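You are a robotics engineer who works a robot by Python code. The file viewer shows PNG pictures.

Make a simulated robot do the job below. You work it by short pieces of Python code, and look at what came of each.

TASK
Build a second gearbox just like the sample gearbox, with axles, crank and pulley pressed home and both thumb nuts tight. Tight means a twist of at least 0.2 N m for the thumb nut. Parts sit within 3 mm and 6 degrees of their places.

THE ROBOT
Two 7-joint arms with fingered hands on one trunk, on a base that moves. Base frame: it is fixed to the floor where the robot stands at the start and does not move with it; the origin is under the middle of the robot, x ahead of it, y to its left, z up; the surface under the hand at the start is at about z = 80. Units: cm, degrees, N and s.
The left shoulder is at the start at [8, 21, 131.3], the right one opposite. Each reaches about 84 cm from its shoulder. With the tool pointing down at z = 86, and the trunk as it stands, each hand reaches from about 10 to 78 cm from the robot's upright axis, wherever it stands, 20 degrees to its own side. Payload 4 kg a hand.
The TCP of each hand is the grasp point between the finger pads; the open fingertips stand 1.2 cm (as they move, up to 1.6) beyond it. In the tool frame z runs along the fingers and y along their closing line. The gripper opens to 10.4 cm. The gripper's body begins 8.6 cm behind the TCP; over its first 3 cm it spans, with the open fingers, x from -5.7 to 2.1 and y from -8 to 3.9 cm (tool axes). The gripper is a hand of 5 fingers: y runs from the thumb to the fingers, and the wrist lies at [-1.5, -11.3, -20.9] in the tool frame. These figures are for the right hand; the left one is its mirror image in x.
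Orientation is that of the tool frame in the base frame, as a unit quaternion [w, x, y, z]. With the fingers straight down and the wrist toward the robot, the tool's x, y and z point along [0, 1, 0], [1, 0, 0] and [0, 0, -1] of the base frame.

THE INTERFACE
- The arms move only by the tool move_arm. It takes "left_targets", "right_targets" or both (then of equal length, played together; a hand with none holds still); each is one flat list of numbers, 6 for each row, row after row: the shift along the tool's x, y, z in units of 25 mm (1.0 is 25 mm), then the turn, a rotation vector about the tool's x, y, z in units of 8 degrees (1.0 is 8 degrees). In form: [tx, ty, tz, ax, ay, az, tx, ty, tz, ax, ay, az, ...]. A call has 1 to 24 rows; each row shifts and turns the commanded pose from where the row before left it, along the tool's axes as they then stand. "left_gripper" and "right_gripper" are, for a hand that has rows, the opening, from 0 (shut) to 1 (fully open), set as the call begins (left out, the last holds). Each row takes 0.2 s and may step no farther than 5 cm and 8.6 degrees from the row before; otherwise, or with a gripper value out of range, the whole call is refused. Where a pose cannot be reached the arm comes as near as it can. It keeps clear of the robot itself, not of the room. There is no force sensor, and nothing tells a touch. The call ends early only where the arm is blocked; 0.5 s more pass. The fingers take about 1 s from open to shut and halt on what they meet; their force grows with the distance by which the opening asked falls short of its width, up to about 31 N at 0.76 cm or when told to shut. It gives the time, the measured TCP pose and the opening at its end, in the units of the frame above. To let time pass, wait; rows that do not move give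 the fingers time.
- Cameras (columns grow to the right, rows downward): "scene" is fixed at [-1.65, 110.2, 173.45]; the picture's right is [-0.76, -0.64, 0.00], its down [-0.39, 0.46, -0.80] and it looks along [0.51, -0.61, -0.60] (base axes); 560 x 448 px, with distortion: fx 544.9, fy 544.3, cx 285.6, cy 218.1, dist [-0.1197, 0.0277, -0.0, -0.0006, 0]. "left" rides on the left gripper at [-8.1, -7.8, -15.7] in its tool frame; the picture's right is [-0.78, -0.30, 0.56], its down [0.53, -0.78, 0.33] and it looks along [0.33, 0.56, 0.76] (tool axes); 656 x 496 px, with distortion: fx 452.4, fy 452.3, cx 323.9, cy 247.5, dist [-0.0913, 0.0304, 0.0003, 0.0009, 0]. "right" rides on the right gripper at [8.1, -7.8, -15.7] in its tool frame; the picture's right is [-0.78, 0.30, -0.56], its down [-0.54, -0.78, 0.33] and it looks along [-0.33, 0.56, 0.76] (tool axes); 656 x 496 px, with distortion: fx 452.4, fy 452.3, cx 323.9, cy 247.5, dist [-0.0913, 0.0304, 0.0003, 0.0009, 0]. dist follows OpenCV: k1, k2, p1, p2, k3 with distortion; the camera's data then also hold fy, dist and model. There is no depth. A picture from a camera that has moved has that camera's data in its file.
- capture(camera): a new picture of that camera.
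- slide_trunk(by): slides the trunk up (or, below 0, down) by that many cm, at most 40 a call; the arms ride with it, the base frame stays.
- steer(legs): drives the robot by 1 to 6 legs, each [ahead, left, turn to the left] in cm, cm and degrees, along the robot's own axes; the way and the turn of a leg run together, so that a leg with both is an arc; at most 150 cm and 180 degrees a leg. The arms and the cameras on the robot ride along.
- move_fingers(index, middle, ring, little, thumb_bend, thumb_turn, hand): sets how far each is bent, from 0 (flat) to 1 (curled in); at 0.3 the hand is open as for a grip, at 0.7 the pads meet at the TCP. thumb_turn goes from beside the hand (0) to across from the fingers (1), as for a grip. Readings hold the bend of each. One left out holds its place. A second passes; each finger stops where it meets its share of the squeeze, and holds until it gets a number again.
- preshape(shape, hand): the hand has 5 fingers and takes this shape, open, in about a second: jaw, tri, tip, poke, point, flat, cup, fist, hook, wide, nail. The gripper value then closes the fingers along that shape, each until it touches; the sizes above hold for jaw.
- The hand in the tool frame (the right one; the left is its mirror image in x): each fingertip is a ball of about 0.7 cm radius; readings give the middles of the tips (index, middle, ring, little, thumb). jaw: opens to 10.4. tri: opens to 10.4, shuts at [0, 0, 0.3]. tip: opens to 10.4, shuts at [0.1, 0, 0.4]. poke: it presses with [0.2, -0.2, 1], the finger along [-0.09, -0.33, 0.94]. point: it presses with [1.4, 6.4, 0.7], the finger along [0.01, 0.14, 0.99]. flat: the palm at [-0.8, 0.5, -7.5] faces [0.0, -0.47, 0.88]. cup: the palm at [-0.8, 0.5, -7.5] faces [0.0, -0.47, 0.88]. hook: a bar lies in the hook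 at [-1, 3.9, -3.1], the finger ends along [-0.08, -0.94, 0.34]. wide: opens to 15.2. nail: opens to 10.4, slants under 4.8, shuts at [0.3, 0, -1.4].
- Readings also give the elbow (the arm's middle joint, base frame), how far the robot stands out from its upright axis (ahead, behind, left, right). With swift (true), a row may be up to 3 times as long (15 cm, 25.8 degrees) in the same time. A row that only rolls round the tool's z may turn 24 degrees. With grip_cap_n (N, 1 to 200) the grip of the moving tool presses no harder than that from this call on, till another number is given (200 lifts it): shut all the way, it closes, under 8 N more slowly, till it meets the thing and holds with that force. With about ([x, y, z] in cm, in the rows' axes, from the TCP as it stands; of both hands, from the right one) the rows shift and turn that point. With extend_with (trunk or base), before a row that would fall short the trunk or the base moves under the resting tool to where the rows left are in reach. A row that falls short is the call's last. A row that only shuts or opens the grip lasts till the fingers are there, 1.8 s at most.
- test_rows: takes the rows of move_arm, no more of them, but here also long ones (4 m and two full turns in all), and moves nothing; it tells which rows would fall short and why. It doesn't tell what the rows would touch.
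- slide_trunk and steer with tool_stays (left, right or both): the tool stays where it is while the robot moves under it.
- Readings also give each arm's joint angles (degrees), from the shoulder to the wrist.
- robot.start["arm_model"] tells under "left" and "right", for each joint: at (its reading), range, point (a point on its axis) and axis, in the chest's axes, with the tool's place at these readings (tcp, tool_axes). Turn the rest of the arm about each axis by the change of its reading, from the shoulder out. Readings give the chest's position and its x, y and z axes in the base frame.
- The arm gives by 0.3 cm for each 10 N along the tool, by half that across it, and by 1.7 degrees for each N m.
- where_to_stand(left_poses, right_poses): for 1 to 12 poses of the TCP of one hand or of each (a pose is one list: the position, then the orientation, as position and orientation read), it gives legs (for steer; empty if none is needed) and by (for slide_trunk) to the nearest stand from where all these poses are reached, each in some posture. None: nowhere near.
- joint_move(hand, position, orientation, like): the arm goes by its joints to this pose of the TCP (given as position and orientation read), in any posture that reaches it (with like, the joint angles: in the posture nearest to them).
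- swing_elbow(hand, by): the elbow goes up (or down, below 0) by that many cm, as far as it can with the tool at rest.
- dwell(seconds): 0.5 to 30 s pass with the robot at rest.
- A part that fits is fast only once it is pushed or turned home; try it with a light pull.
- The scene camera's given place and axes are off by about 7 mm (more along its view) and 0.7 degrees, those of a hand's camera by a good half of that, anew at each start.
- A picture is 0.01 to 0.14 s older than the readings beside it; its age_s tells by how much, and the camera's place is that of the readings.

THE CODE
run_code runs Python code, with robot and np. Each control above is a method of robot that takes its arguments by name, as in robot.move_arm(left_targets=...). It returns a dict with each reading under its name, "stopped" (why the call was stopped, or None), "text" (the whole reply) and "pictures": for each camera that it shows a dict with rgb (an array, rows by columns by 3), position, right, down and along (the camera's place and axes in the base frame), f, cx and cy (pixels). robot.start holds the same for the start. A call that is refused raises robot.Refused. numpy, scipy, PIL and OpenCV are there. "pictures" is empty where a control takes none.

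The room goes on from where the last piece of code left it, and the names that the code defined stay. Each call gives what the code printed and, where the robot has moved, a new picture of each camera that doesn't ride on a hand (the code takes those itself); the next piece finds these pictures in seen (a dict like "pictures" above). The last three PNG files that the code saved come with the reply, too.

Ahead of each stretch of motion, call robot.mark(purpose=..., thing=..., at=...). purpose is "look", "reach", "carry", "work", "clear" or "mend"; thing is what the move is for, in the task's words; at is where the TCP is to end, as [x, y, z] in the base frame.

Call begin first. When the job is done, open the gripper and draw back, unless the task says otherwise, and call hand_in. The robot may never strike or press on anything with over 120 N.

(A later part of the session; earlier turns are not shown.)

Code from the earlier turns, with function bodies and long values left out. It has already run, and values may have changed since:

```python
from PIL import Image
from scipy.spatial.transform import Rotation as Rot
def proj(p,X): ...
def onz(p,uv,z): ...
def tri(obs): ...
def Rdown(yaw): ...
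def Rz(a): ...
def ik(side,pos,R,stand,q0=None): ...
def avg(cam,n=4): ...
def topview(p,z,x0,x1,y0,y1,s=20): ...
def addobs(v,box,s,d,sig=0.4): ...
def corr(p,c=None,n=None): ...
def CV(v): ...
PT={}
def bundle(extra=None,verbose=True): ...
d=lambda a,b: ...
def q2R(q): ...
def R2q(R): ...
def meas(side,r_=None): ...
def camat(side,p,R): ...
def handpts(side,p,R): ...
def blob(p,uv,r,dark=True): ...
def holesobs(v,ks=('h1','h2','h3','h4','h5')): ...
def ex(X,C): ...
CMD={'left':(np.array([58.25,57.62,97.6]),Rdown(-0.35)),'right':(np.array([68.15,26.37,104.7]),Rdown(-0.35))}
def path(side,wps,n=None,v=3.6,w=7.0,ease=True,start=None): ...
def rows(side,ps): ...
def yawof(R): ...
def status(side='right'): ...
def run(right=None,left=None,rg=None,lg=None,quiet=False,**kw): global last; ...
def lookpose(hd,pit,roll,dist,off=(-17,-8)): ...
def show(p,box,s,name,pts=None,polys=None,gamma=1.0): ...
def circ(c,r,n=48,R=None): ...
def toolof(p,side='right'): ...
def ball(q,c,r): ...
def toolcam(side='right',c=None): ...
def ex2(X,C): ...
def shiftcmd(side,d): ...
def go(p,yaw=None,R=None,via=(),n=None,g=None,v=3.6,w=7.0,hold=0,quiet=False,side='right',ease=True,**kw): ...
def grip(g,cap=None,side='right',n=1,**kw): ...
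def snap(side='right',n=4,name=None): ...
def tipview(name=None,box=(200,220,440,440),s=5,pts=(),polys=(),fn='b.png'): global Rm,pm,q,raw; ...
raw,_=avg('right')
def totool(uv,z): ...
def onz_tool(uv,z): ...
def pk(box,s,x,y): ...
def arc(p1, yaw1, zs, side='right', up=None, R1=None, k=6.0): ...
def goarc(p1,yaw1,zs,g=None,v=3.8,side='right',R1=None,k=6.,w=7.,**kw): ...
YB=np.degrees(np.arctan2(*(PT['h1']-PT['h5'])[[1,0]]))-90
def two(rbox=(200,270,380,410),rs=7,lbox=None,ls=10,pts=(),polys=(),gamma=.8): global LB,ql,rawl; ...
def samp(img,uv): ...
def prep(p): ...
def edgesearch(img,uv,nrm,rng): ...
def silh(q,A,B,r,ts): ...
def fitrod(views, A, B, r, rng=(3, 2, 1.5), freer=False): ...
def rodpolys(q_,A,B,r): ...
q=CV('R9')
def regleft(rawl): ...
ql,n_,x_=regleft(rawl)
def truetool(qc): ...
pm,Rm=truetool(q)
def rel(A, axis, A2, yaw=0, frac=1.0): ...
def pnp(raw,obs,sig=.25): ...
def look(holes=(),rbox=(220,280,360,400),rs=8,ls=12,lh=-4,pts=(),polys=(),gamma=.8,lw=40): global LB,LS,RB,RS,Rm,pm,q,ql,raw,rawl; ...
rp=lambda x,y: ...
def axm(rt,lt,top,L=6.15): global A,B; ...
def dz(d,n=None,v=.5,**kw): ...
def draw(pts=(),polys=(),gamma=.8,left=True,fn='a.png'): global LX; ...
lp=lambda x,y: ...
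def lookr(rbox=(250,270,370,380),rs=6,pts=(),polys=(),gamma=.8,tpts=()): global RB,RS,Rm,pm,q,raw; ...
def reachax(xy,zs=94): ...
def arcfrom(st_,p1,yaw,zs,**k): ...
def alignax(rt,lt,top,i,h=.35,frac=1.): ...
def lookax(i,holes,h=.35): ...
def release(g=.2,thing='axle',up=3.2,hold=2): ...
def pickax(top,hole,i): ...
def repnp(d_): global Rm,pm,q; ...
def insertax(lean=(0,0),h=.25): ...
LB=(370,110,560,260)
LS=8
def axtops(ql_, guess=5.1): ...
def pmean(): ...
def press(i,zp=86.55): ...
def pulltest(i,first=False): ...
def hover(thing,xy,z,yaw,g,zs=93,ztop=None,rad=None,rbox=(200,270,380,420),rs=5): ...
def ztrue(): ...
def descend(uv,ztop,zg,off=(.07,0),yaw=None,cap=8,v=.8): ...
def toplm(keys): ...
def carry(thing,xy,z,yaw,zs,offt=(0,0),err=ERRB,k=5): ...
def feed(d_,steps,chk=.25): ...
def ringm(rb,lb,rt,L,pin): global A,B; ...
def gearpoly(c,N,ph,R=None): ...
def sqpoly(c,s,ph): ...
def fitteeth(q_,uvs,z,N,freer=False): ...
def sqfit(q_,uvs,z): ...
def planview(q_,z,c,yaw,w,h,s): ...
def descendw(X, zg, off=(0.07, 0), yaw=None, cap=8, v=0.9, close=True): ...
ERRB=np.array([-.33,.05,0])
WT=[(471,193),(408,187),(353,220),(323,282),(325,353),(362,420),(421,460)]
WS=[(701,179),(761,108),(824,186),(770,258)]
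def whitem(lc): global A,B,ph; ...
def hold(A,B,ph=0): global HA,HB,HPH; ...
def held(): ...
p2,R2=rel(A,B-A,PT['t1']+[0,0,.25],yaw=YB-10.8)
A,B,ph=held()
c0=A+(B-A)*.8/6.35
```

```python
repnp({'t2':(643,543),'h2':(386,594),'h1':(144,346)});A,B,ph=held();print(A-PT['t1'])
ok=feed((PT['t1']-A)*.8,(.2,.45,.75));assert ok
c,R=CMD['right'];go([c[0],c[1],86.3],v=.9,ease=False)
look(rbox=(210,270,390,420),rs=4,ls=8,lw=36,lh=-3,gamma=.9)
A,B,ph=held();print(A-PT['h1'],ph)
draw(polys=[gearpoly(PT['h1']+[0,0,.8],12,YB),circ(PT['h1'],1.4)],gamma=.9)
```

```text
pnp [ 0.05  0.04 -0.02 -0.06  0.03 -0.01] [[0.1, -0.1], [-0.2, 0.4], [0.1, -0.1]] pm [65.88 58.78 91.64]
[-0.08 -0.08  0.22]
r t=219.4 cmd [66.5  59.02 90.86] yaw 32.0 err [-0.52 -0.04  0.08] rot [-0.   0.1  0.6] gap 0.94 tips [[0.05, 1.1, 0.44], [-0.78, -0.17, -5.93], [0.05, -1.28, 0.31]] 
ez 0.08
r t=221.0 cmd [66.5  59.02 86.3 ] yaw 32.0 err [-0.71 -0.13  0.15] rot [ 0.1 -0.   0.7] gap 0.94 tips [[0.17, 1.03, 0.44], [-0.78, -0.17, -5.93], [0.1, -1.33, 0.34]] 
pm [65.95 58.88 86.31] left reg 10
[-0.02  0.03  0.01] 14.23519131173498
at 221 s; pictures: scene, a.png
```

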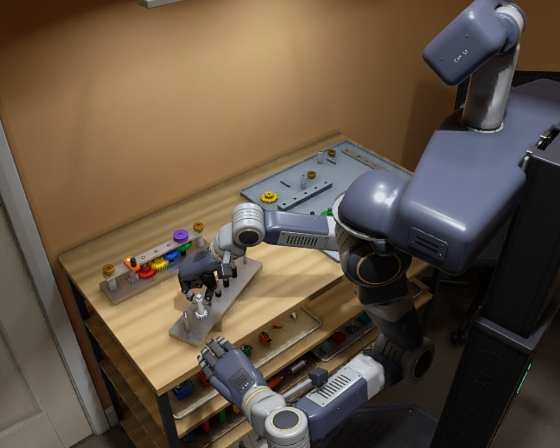

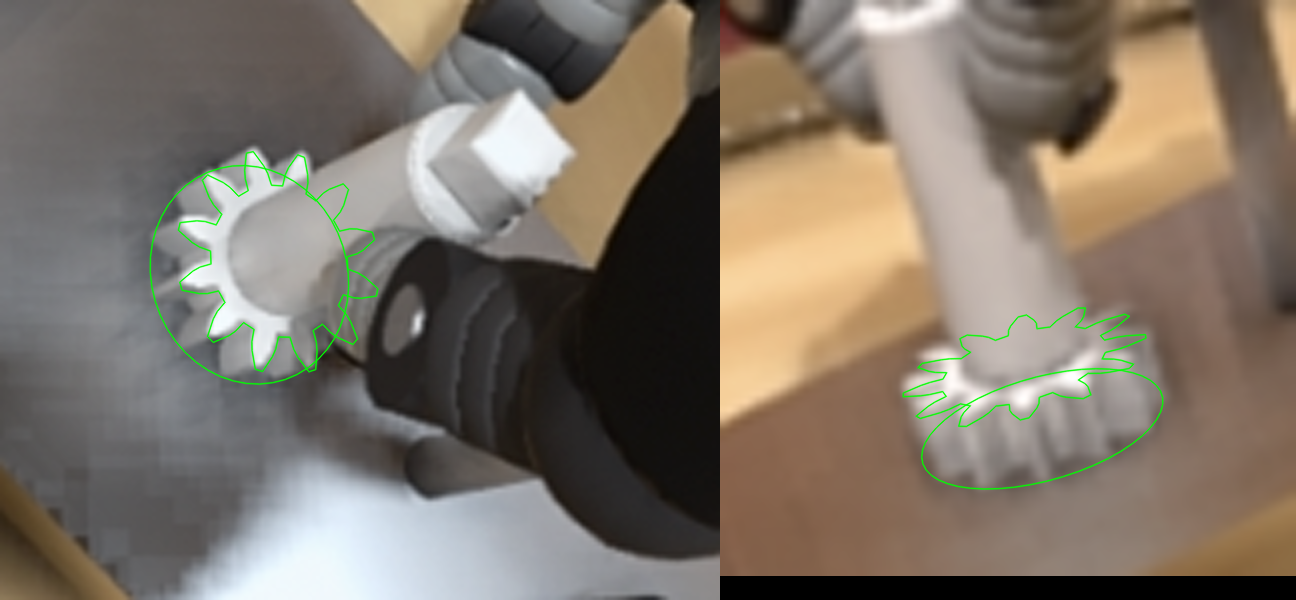

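```python
release(g=.28,thing='white pinion',up=4.5,hold=2)
hover('post',(81.2,2.9),87.0,0,.28,zs=93.5,ztop=84.7,rad=.85,rbox=(210,280,370,400),rs=5)
```

```text
r t=223.6 cmd [66.5  59.02 90.8 ] yaw 32.0 err [-0.4  -0.09 -0.15] rot [-0.   0.2  0.6] gap 2.85 tips [[0.03, 2.13, 0.39], [-0.89, -0.43, -4.69], [-0.02, -2.19, 0.29]] 
r t=228.7 cmd [81.2  2.9 87. ] yaw 0.0 err [-0.13  0.16 -0.07] rot [-0.2 -0.   0.6] gap 2.85 tips [[0.03, 2.13, 0.39], [-0.89, -0.43, -4.69], [-0.02, -2.19, 0.29]] 
pm [81.11  3.15 86.99]
at 229 s; pictures: scene, a.png
```

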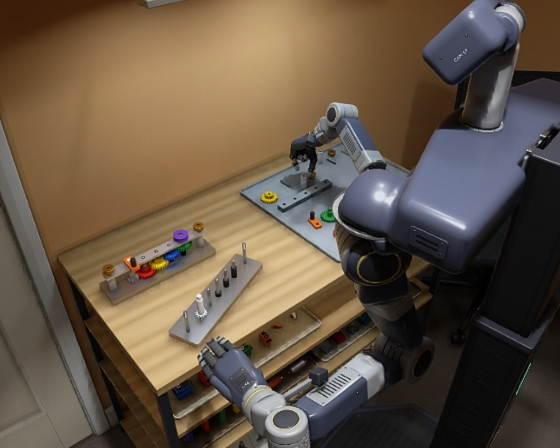

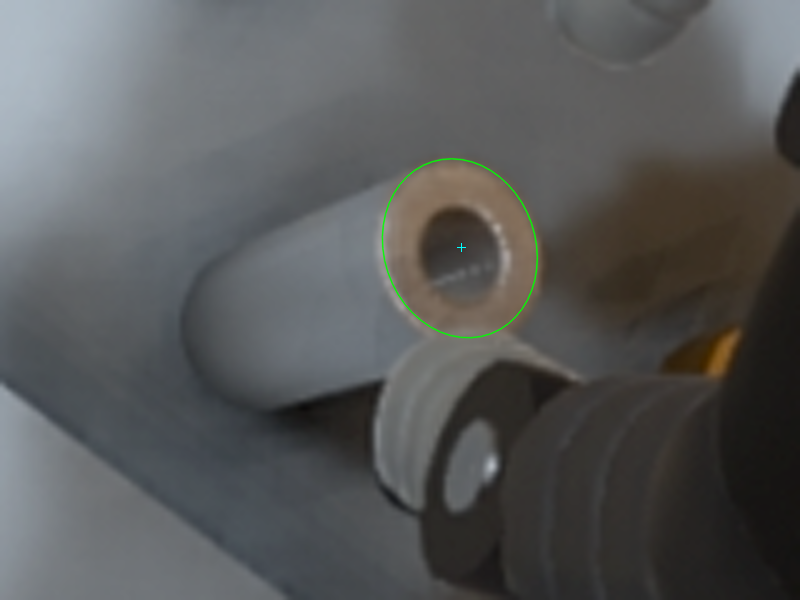

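```python
descend((463,252),84.72,84.2,cap=10)
ERRB=np.array([-.45,0,0])
carry('post',PT['s1'],88.1+.8+3.95,YB+5,95.5,(.0,0.05),err=ERRB,k=4)
look(rbox=(200,275,380,415),rs=5,ls=12,lw=26,lh=-3.8,pts=[PT['s1'],PT['s1']-[0,0,6.48],PT['h1']+[0,0,6.37]],gamma=.9)
```

```text
obj tool [-0.27  0.04  2.25] world [81.15  2.88 84.74]
r t=229.9 cmd [81.24  2.56 84.23] yaw 0.0 err [-0.23  0.25  0.14] rot [-0.1 -0.1  0.6] gap 2.85 tips [[0.03, 2.13, 0.39], [-0.89, -0.43, -4.69], [-0.02, -2.19, 0.29]] 
r t=231.4 cmd [81.24  2.56 84.23] yaw 0.0 err [-0.24  0.26  0.15] rot [-0.2 -0.   0.6] gap 1.05 tips [[0.14, 1.1, 0.4], [-0.91, -0.28, -5.21], [-0.02, -1.46, 0.26]] 
r t=237.0 cmd [65.   64.15 92.85] yaw 18.4 err [-0.63 -0.02  0.12] rot [-0.2 -0.1  0.3] gap 1.19 tips [[0.14, 1.1, 0.4], [-0.74, -0.32, -5.65], [-0.02, -1.46, 0.26]] 
pm [64.32 64.05 92.94] left reg 10
at 237 s; pictures: scene, a.png
```

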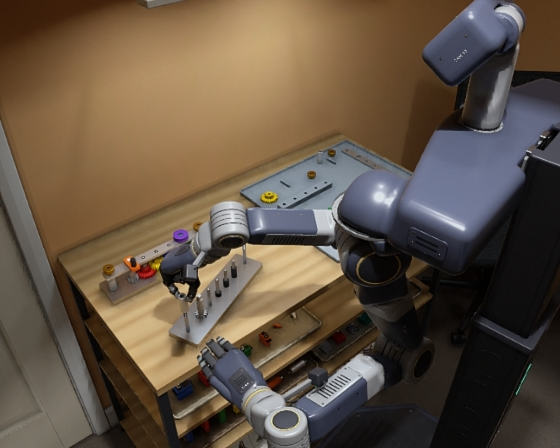

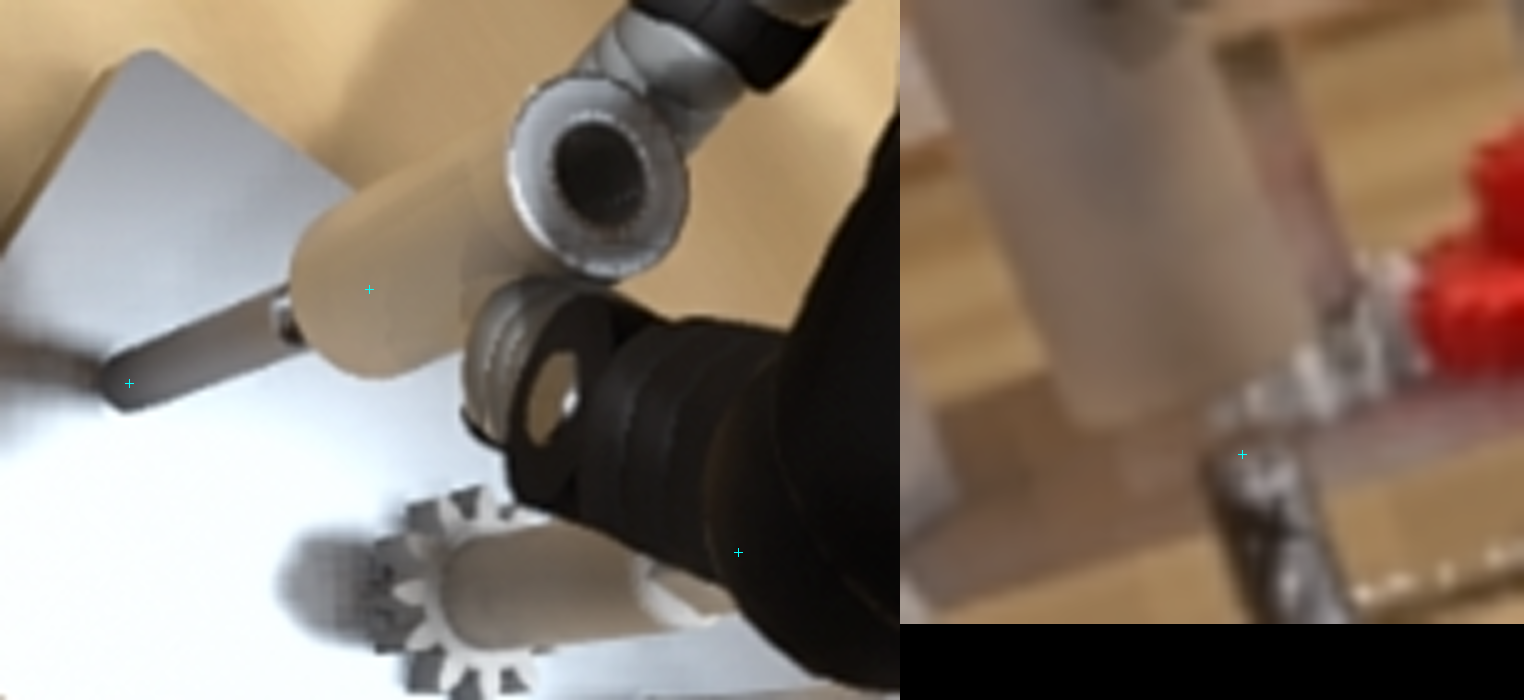

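```python
PT['b1']=PT['s1']*[1,1,0]+[0,0,81.62];PT['b2']=PT['s2']*[1,1,0]+[0,0,81.62]
repnp({'b1':(129,382)});ringm((368,291),(1195,385),(598,173),4.47,'s1')
def draw2(fr,gamma=.9):
    ims=[show(c,b,s,None,None,fr(c),gamma=gamma) for c,b,s in ((q,RB,RS),(ql,LB,LS))];H=max(i.shape[0] for i in ims)
    Image.fromarray(np.hstack([np.pad(i,((0,H-i.shape[0]),(0,0),(0,0))) for i in ims])).save('a.png')
draw2(lambda c:rodpolys(c,A,B,.9)+rodpolys(c,PT['b1'],PT['s1'],.4))
```

```text
pnp [ 0.    0.01 -0.   -0.01  0.   -0.  ] [[0.0, 0.0]] pm [64.32 64.04 92.94]
bottom [-0.4   0.16  0.71] [[-0.2, -0.2], [0.1, -0.1]] top [-0.39  0.38  5.18] tool [ 0.32 -0.02  4.14] tilt [0.08 2.8 ]
at 237 s; pictures: a.png
```

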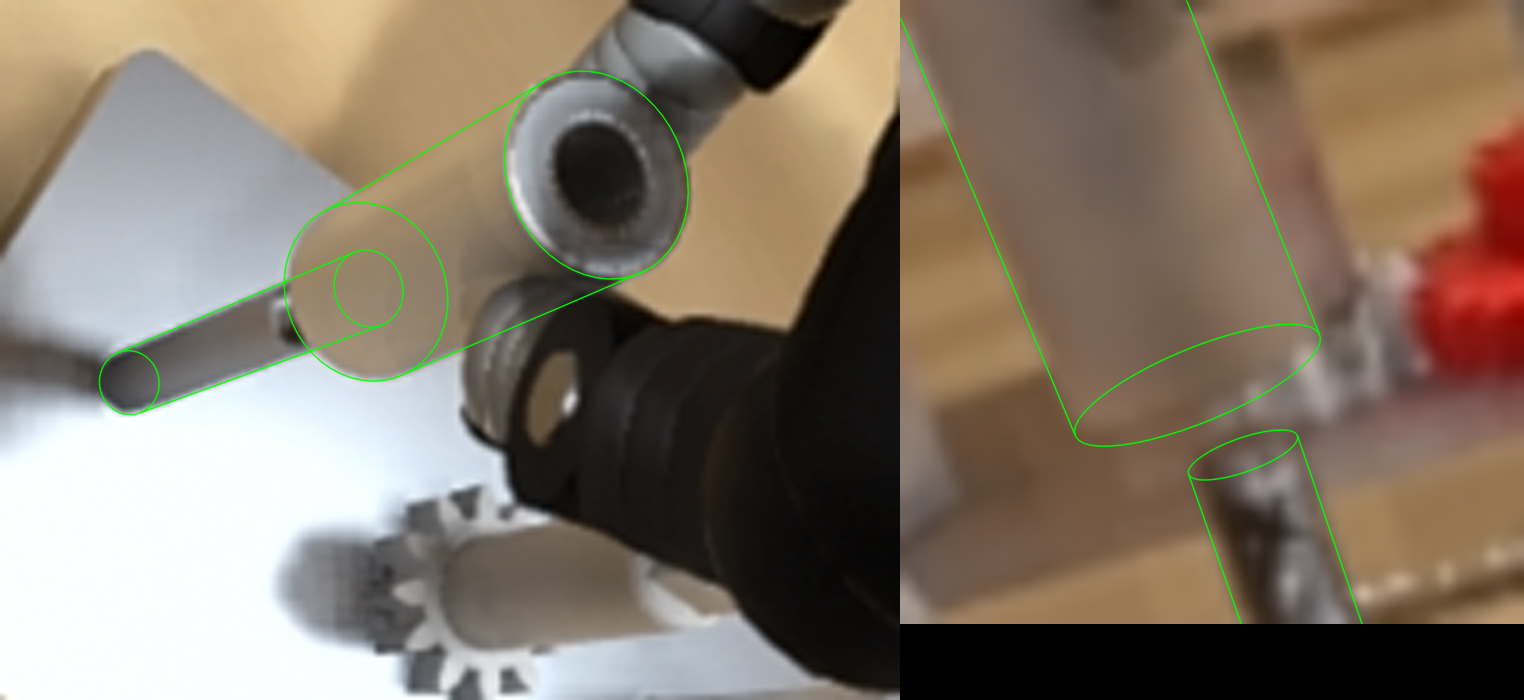

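```python
ringm((368,291),(1192,378),(598,173),4.47,'s1');hold(A,B)
p2,R2=rel(A,B-A,PT['s1']+[0,0,.28]);go(p2,R=R2,n=3)
look(rbox=(205,285,345,385),rs=6,ls=12,lw=24,lh=-4,gamma=.9)
A,B,ph=held();print(A-PT['s1'])
draw2(lambda c:rodpolys(c,A,B,.9)+rodpolys(c,PT['b1'],PT['s1'],.4))
```

```text
bottom [-0.43  0.17  0.77] [[-0.1, -0.1], [0.1, -0.1]] top [-0.43  0.39  5.24] tool [ 0.33 -0.05  4.08] tilt [-0.04  2.9 ]
r t=237.9 cmd [65.44 63.78 92.34] yaw 18.4 err [-0.45 -0.09  0.2 ] rot [-0.3  0.   0.2] gap 1.19 tips [[0.14, 1.1, 0.4], [-0.74, -0.32, -5.65], [-0.02, -1.46, 0.26]] 
pm [64.82 63.64 92.5 ] left reg 10
[ 0.05 -0.04  0.34]
at 238 s; pictures: scene, a.png
```

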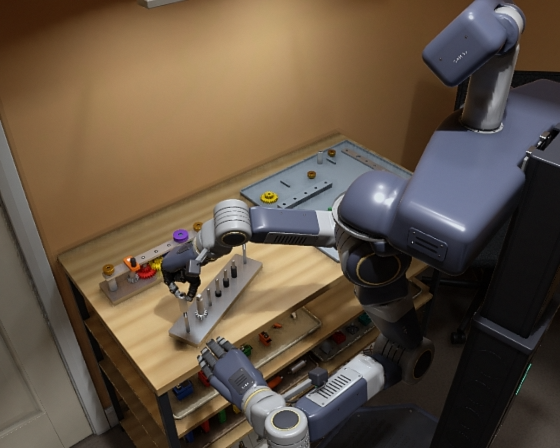

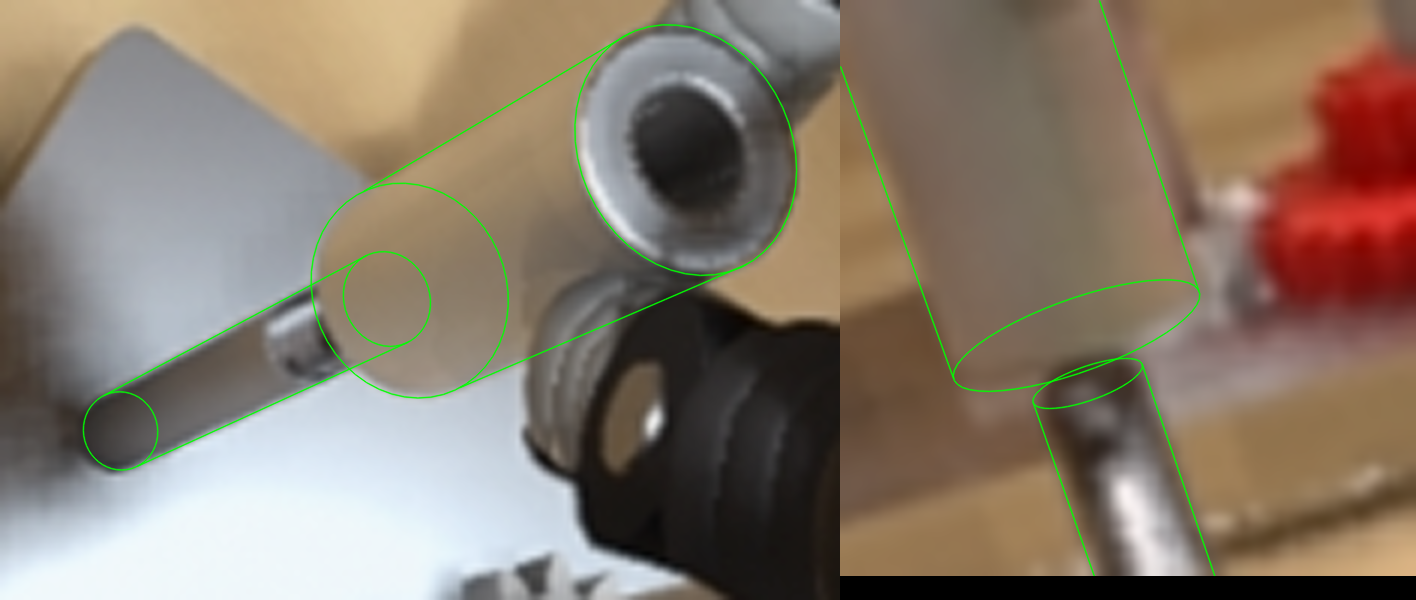

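```python
repnp({'b1':(119,434)});A,B,ph=held();print(A-PT['s1'])
ok=feed((PT['s1']-A)*.8,(.25,.5,.8),chk=.33);assert ok
c,R=CMD['right'];go([c[0]+.05,c[1]+.05,85.8],v=1.0,ease=False)
release(g=.28,thing='post',up=5,hold=2)
look(rbox=(195,255,375,385),rs=3,ls=5,lw=45,lh=-6,gamma=.8);Image.open('a.png').save('b.png')
hover('post',(85.95,-11.65),87.0,-15,.28,zs=93.5,ztop=84.72,rad=.9,rbox=(210,280,370,400),rs=4)
```

```text
pnp [ 0.01 -0.02  0.01  0.02  0.01  0.  ] [[0.0, -0.0]] pm [64.85 63.66 92.51]
[ 0.08 -0.02  0.35]
r t=239.0 cmd [65.37 63.79 91.54] yaw 18.4 err [-0.67  0.12 -0.01] rot [-0.5  0.2  0.4] gap 1.19 tips [[0.14, 1.1, 0.4], [-0.74, -0.32, -5.65], [-0.02, -1.46, 0.26]] 
ez 0.01
r t=240.7 cmd [65.42 63.84 85.8 ] yaw 18.4 err [-0.51 -0.02 -0.13] rot [-0.5  0.2  0.4] gap 1.23 tips [[0.14, 1.1, 0.4], [-0.74, -0.32, -5.65], [-0.02, -1.46, 0.26]] 
r t=243.1 cmd [65.42 63.84 90.8 ] yaw 18.4 err [-0.52 -0.02 -0.08] rot [-0.3  0.2  0.4] gap 2.91 tips [[-0.05, 2.19, 0.38], [-0.76, -0.28, -4.81], [0.03, -2.25, 0.21]] 
pm [64.76 63.67 90.84] left reg 9
r t=249.9 cmd [ 85.95 -11.65  87.  ] yaw -15.0 err [-0.05  0.16 -0.01] rot [0.  0.2 0.1] gap 2.91 tips [[-0.05, 2.19, 0.38], [-0.76, -0.28, -4.81], [0.03, -2.25, 0.21]] 
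pm [ 85.93 -11.41  87.13]
at 250 s; pictures: scene, b.png, a.png
```

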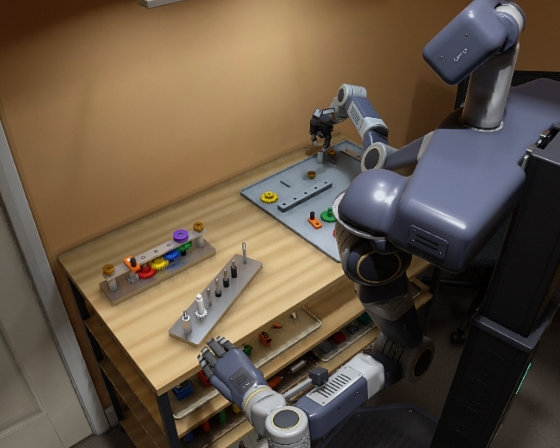

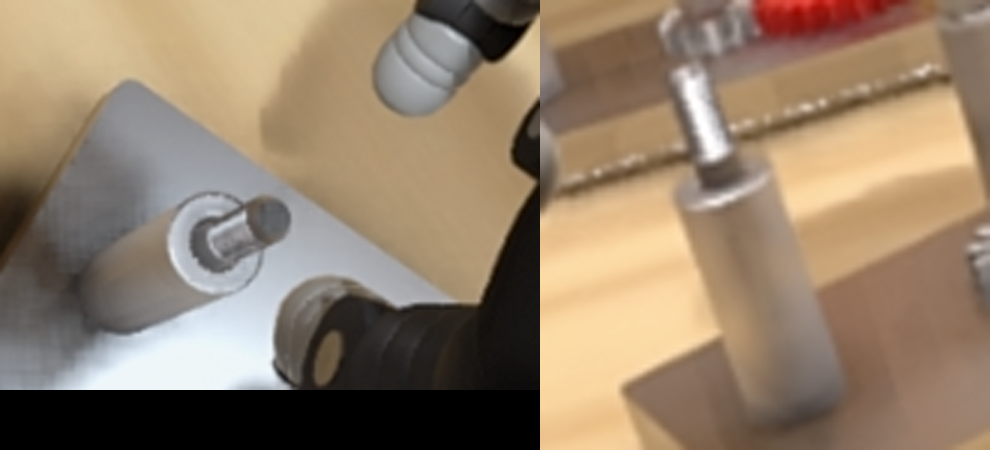

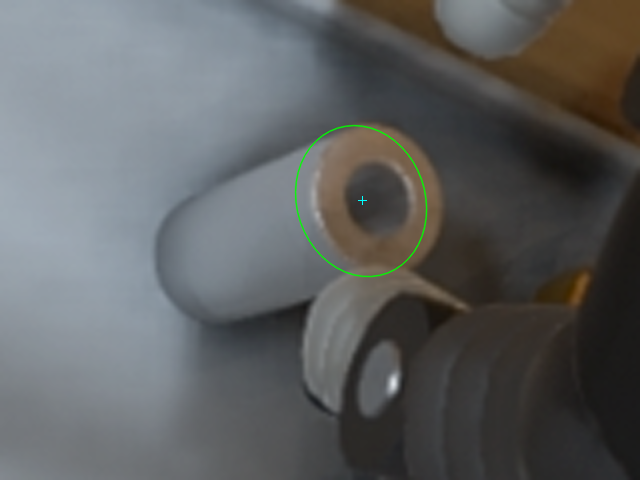

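```python
RT2=q
descend((378,198),84.72,84.15,off=(.15,0),cap=10)
ERRB=np.array([-.4,.05,0])
carry('post',PT['s2'],88.1+.8+3.95,YB,94,(.1,0.05),err=ERRB,k=5)
look(rbox=(180,255,360,385),rs=5,ls=12,lw=26,lh=-3.8,pts=[PT['s2'],PT['b2'],PT['t5']],gamma=.9)
```

```text
obj tool [-0.38  0.16  2.32] world [ 85.99 -11.81  84.81]
r t=251.4 cmd [ 85.97 -12.2   84.11] yaw -15.0 err [0.06 0.28 0.08] rot [-0.1  0.2  0.1] gap 2.91 tips [[-0.05, 2.19, 0.38], [-0.76, -0.28, -4.81], [0.03, -2.25, 0.21]] 
r t=252.9 cmd [ 85.97 -12.2   84.11] yaw -15.0 err [0.06 0.28 0.08] rot [-0.1  0.2  0.1] gap 1.31 tips [[0.12, 1.15, 0.4], [-0.8, -0.26, -5.27], [0.0, -1.47, 0.24]] 
r t=257.4 cmd [70.8  39.69 92.85] yaw 13.4 err [-0.29  0.25  0.  ] rot [-0.1  0.1  0.2] gap 1.22 tips [[0.16, 1.0, 0.46], [-0.93, -0.35, -5.7], [-0.03, -1.54, 0.35]] 
pm [70.52 39.94 92.92] left reg 10
at 257 s; pictures: scene, a.png
```

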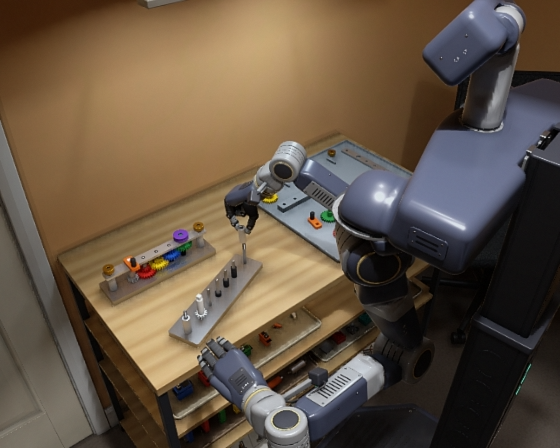

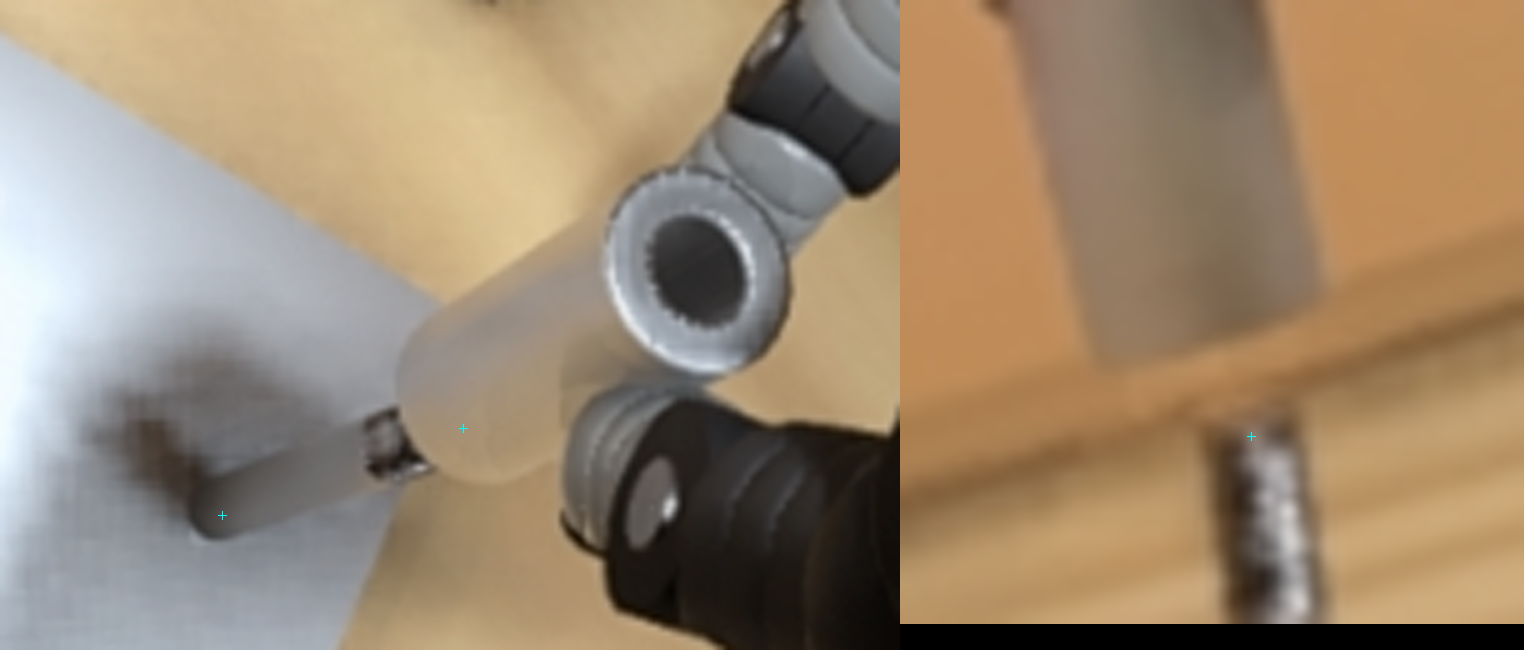

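```python
PT['s1'][2]=PT['s2'][2]=88.2
repnp({'b2':(218,509)});ringm((474,396),(1215,335),(698,270),4.47,'s2');hold(A,B)
p2,R2=rel(A,B-A,PT['s2']+[0,0,.28]);go(p2,R=R2,n=3)
look(rbox=(205,285,345,385),rs=6,ls=12,lw=24,lh=-4,gamma=.9)
A,B,ph=held();print(A-PT['s2'])
draw2(lambda c:rodpolys(c,A,B,.9)+rodpolys(c,PT['b2'],PT['s2'],.4))
```

```text
pnp [ 0.03  0.04 -0.   -0.04  0.03 -0.02] [[0.0, 0.1]] pm [70.5  39.87 92.93]
bottom [-0.13  0.27  0.82] [[0.1, 0.2], [-0.1, 0.0]] top [-0.11  0.63  5.29] tool [ 0.3  -0.14  3.91] tilt [0.21 4.56]
r t=259.0 cmd [70.92 39.11 92.28] yaw 13.4 err [-0.22  0.23 -0.12] rot [-0.4 -0.   0.5] gap 1.22 tips [[0.16, 1.0, 0.46], [-0.93, -0.35, -5.7], [-0.03, -1.54, 0.35]] 
pm [70.51 39.34 92.3 ] left reg 9
[-0.11  0.04  0.21]
at 259 s; pictures: scene, a.png
```

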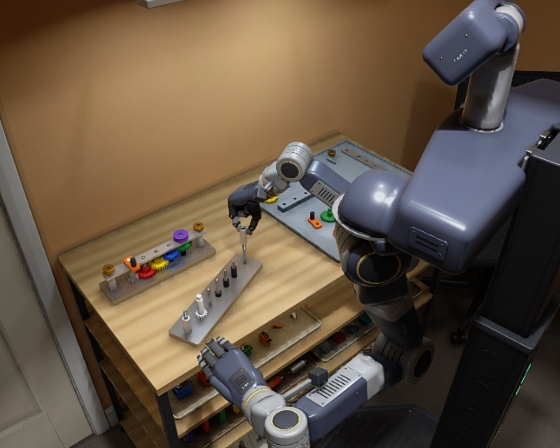

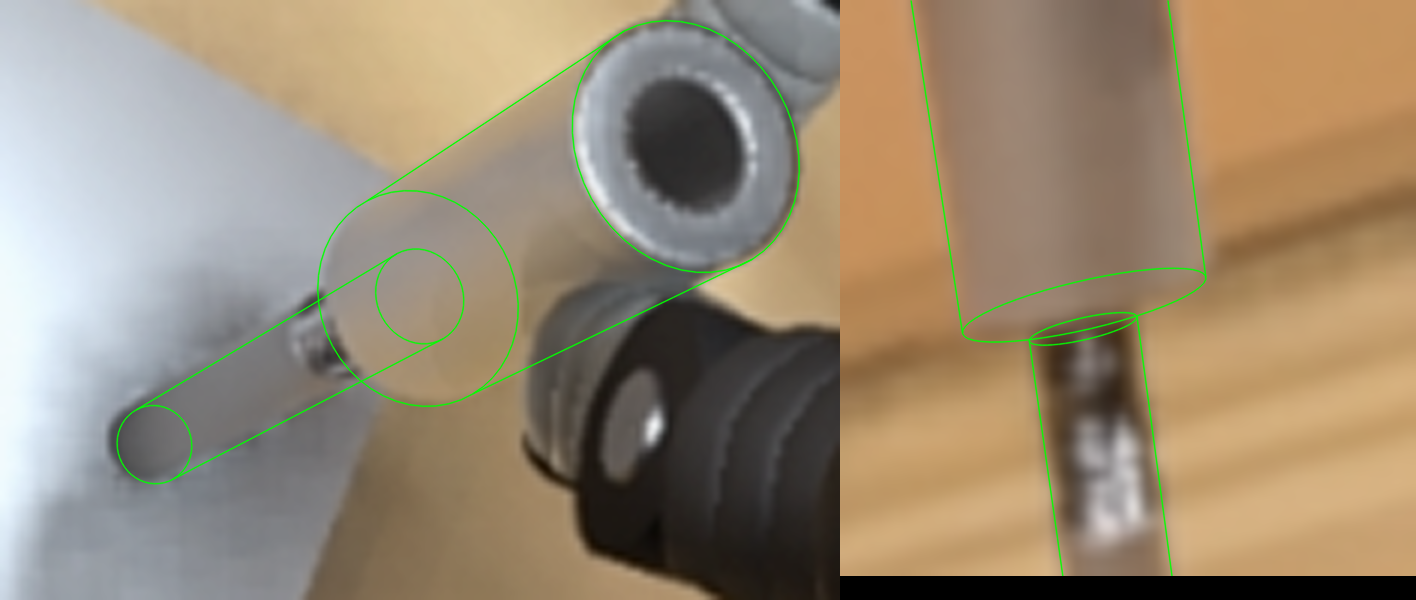

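```python
repnp({'b2':(146,443)});A,B,ph=held();print(A-PT['s2'])
ok=feed((PT['s2']-A)*.8,(.25,.5,.8),chk=.3);assert ok
c,R=CMD['right'];go([c[0]+.05,c[1],85.65],v=1.0,ease=False)
release(g=.28,thing='post',up=5.5,hold=2)
look(rbox=(195,255,375,385),rs=3,ls=5,lw=45,lh=-6,gamma=.8);Image.open('a.png').save('b.png')
last=robot.preshape(shape='tri',hand='right')
hover('red gear',(59.1,13.3),85.0,0,.42,zs=92,ztop=82.2,rad=1.4,rbox=(190,240,380,420),rs=5)
show(q,(0,0,656,496),1.5,'c.png',gamma=.8);RT3=q
```

```text
pnp [ 0.05  0.01  0.01 -0.01  0.05 -0.01] [[0.1, 0.0]] pm [70.54 39.28 92.32]
[-0.08 -0.02  0.24]
r t=260.1 cmd [70.98 39.12 91.48] yaw 13.4 err [-0.37  0.02  0.04] rot [-0.2  0.1  0.3] gap 1.35 tips [[0.07, 1.15, 0.44], [-0.93, -0.35, -5.7], [0.11, -1.4, 0.18]] 
ez 0.02
r t=261.7 cmd [71.03 39.12 85.65] yaw 13.4 err [-0.35 -0.1  -0.04] rot [-0.3  0.2  0.5] gap 1.29 tips [[0.05, 1.01, 0.34], [-0.93, -0.35, -5.7], [0.02, -1.34, 0.19]] 
r t=264.3 cmd [71.03 39.12 91.15] yaw 13.4 err [-0.18  0.14  0.1 ] rot [-0.3  0.1  0.3] gap 2.72 tips [[0.02, 2.18, 0.4], [-0.86, -0.38, -4.7], [0.07, -2.26, 0.3]] 
pm [70.85 39.15 91.25] left reg 9
r t=268.0 cmd [59.1 13.3 85. ] yaw 0.0 err [-0.11  0.09  0.04] rot [-0.2 -0.2  0.2] gap 4.4 tips [[0.87, 2.92, 0.41], [-0.83, 2.9, 0.42], [-0.05, -3.05, 0.28]] 
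pm [58.92 13.22 85.06]
at 268 s; pictures: scene, b.png, a.png, c.png
```

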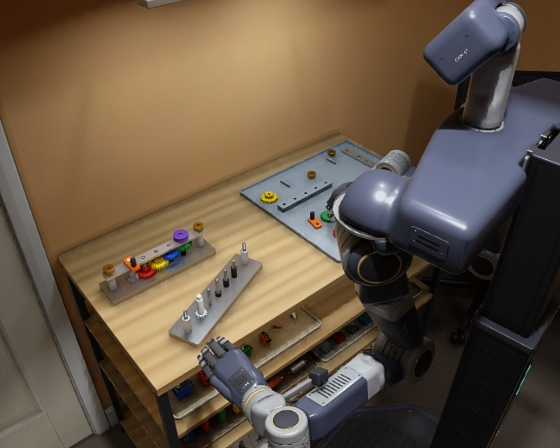

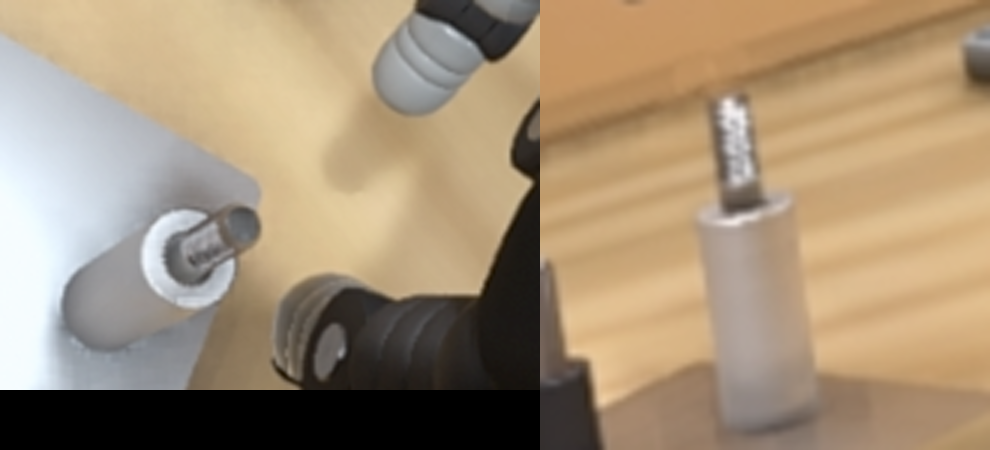

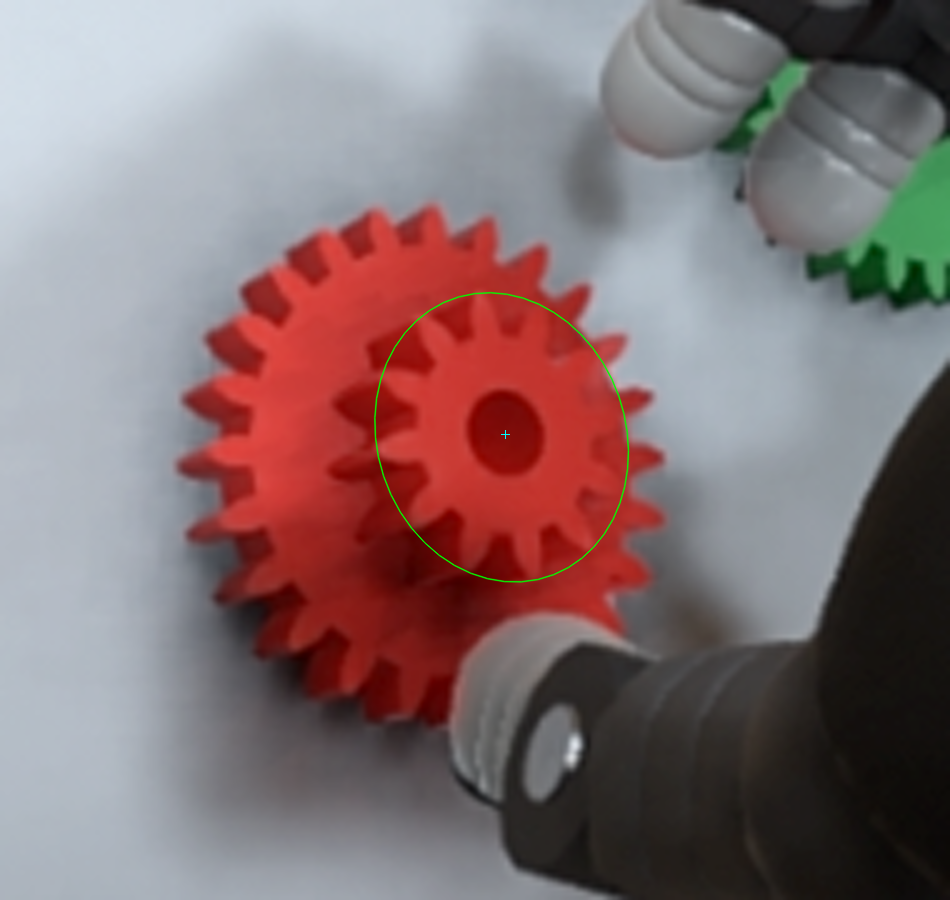

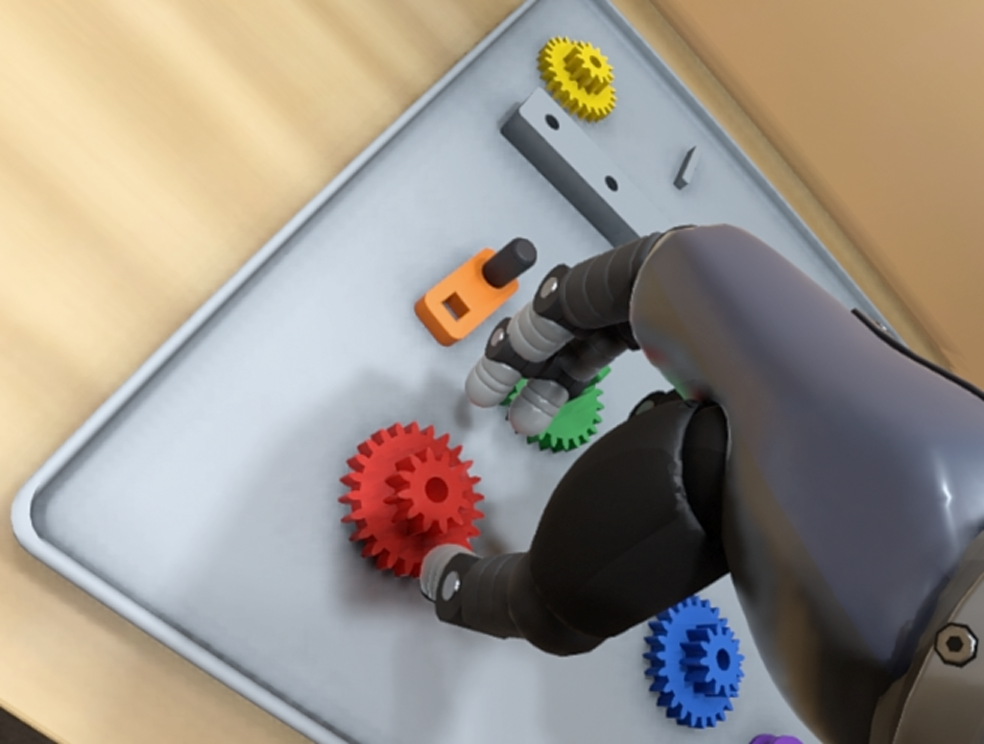

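```python
big=[(437,204),(494,217),(547,245),(591,284),(627,337),(654,395),(665,458),(665,519),(650,578),(381,208),(327,230),(280,268),(208,456),(219,526),(243,590),(291,648)]
sm=[(481,293),(424,316),(385,372),(380,450),(414,524),(463,566),(531,576),(590,548)]
cb,pb,rb,m=fitteeth(q,[rp(*u) for u in big],81.07,24,True);cs,ps_,rs_,m2=fitteeth(q,[rp(*u) for u in sm],82.2,12,True);print(cb,pb,rb,m,cs,ps_,rs_,m2,onz(q,rp(505,433),82.2))
print('crank hole',onz(RT3,pk((0,0),1.5,456,306),81.1),'knob',onz(RT3,pk((0,0),1.5,522,251),83.1),'yellow',onz(RT3,pk((0,0),1.5,594,62),82.2),'blue',onz(RT3,pk((0,0),1.5,723,658),82.2))
descendw(onz(q,rp(505,433),82.2),82.33,off=(.03,.1),cap=12)
lookr(rbox=(220,220,420,420),rs=4)
```

```text
[59.12 13.28 81.07] -2.153834495820673 2.601978668979384 0.9631451619723944 [59.12 13.29 82.2 ] 4.901576751846732 1.3824642960163958 0.9734230123307682 [59.11 13.31 82.2 ]
crank hole [66.62 14.88 81.1 ] knob [69.17 14.   83.1 ] yellow [85.19 13.87 82.2 ] blue [59.14 -0.92 82.2 ]
obj tool [0.11 0.17 2.83]
r t=269.5 cmd [59.17 13.38 82.3 ] yaw 0.0 err [-0.09 -0.01 -0.06] rot [-0.2 -0.2  0.2] gap 4.4 tips [[0.87, 2.92, 0.41], [-0.83, 2.9, 0.42], [-0.05, -3.05, 0.28]] 
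r t=270.6 cmd [59.17 13.38 82.3 ] yaw 0.0 err [-0.09 -0.01 -0.03] rot [-0.2 -0.2  0.2] gap 3.12 tips [[0.91, 2.03, 0.49], [-0.95, 2.3, 0.49], [-0.01, -2.56, 0.28]] 
pm [59.04 13.28 82.31]
at 271 s; pictures: scene, a.png
```

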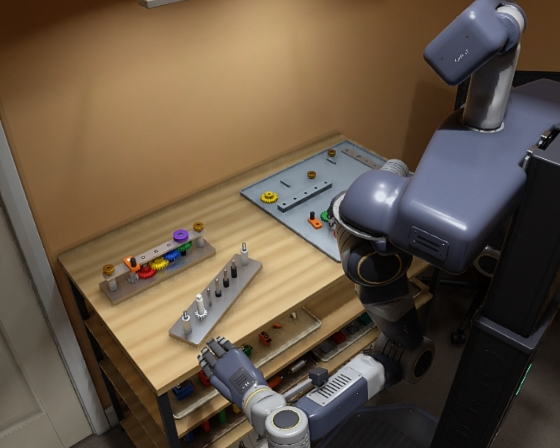

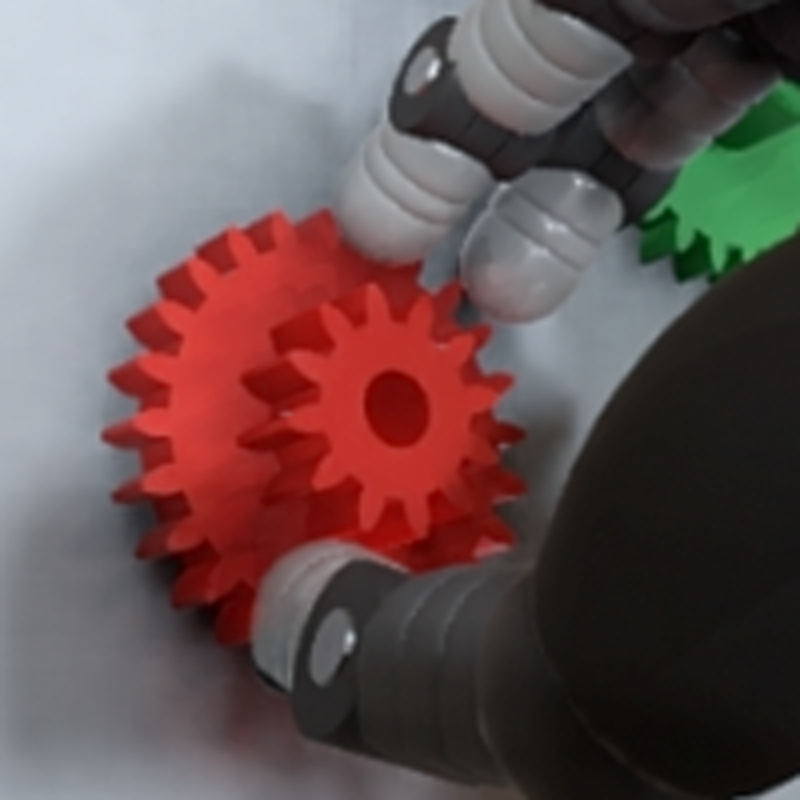

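```python
dz(.2,n=1,hold=3,g=0)
lookr(rbox=(220,220,420,420),rs=4)
```

```text
r t=271.6 cmd [59.17 13.38 82.5 ] yaw 0.0 err [-0.13  0.13 -0.11] rot [-0.2 -0.2  0.2] gap 3.11 tips [[0.91, 2.03, 0.49], [-0.95, 2.3, 0.49], [-0.01, -2.56, 0.28]] 
pm [59.11 13.52 82.5 ]
at 272 s; pictures: scene, a.png
```

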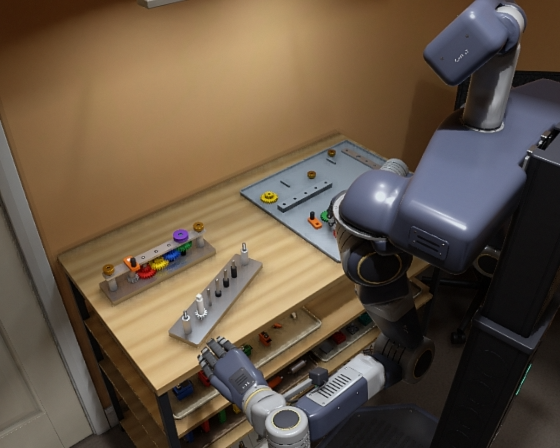

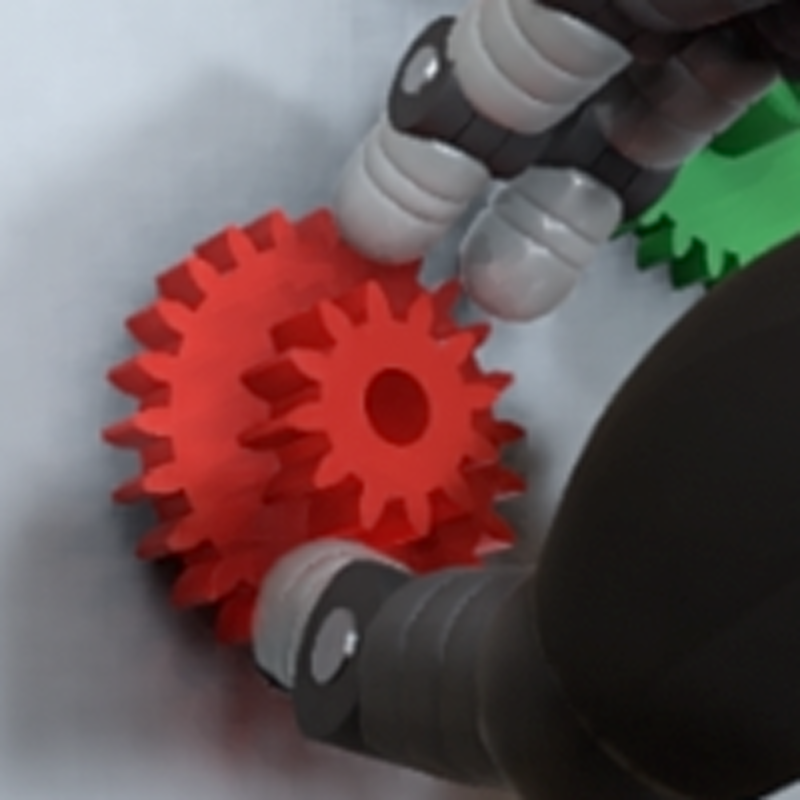

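```python
prev=raw
robot.mark(purpose='carry',thing='red gear',at=[66.7,55.4,89.6])
dz(1.5,n=3)
lookr(rbox=(220,220,420,420),rs=4)
```

```text
r t=272.7 cmd [59.17 13.38 84.  ] yaw 0.0 err [ 0.09 -0.04 -0.02] rot [-0.2 -0.2  0.2] gap 3.11 tips [[0.91, 2.03, 0.49], [-0.95, 2.3, 0.49], [-0.01, -2.56, 0.28]] 
pm [59.23 13.26 84.08]
at 273 s; pictures: scene, a.png
```

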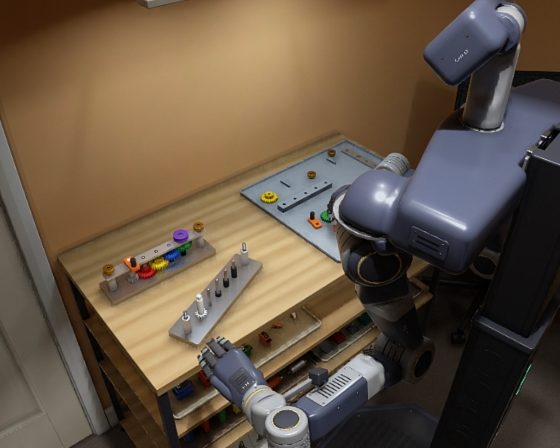

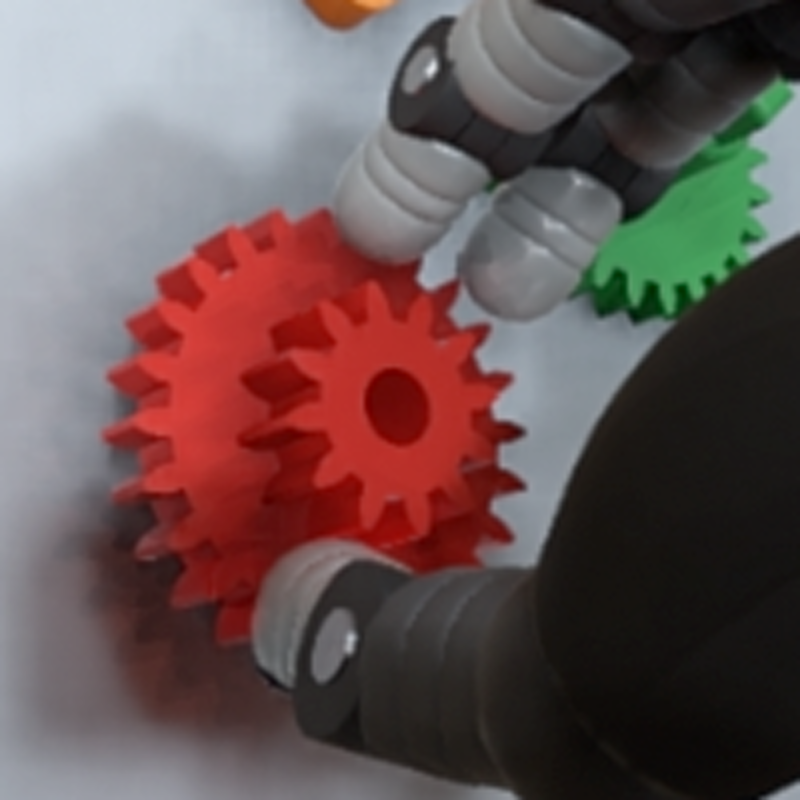

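```python
ERRB=np.array([-.45,0,0])
carry('red gear',PT['h2'],90.3,38.5,93.5,(.05,-.05),err=ERRB,k=4)
look(rbox=(170,215,400,440),rs=4,ls=9,lw=40,lh=-2.2,pts=[PT['t2'],PT['t3'],PT['h1']+[0,0,6.37],PT['h2']],gamma=.8)
```

```text
r t=277.1 cmd [67.2 55.5 90.3] yaw 38.5 err [-0.36  0.07 -0.18] rot [0.1 0.2 0.2] gap 3.11 tips [[0.91, 2.03, 0.49], [-0.95, 2.3, 0.49], [-0.01, -2.56, 0.28]] 
pm [66.86 55.44 90.18] left reg 10
at 277 s; pictures: scene, a.png
```

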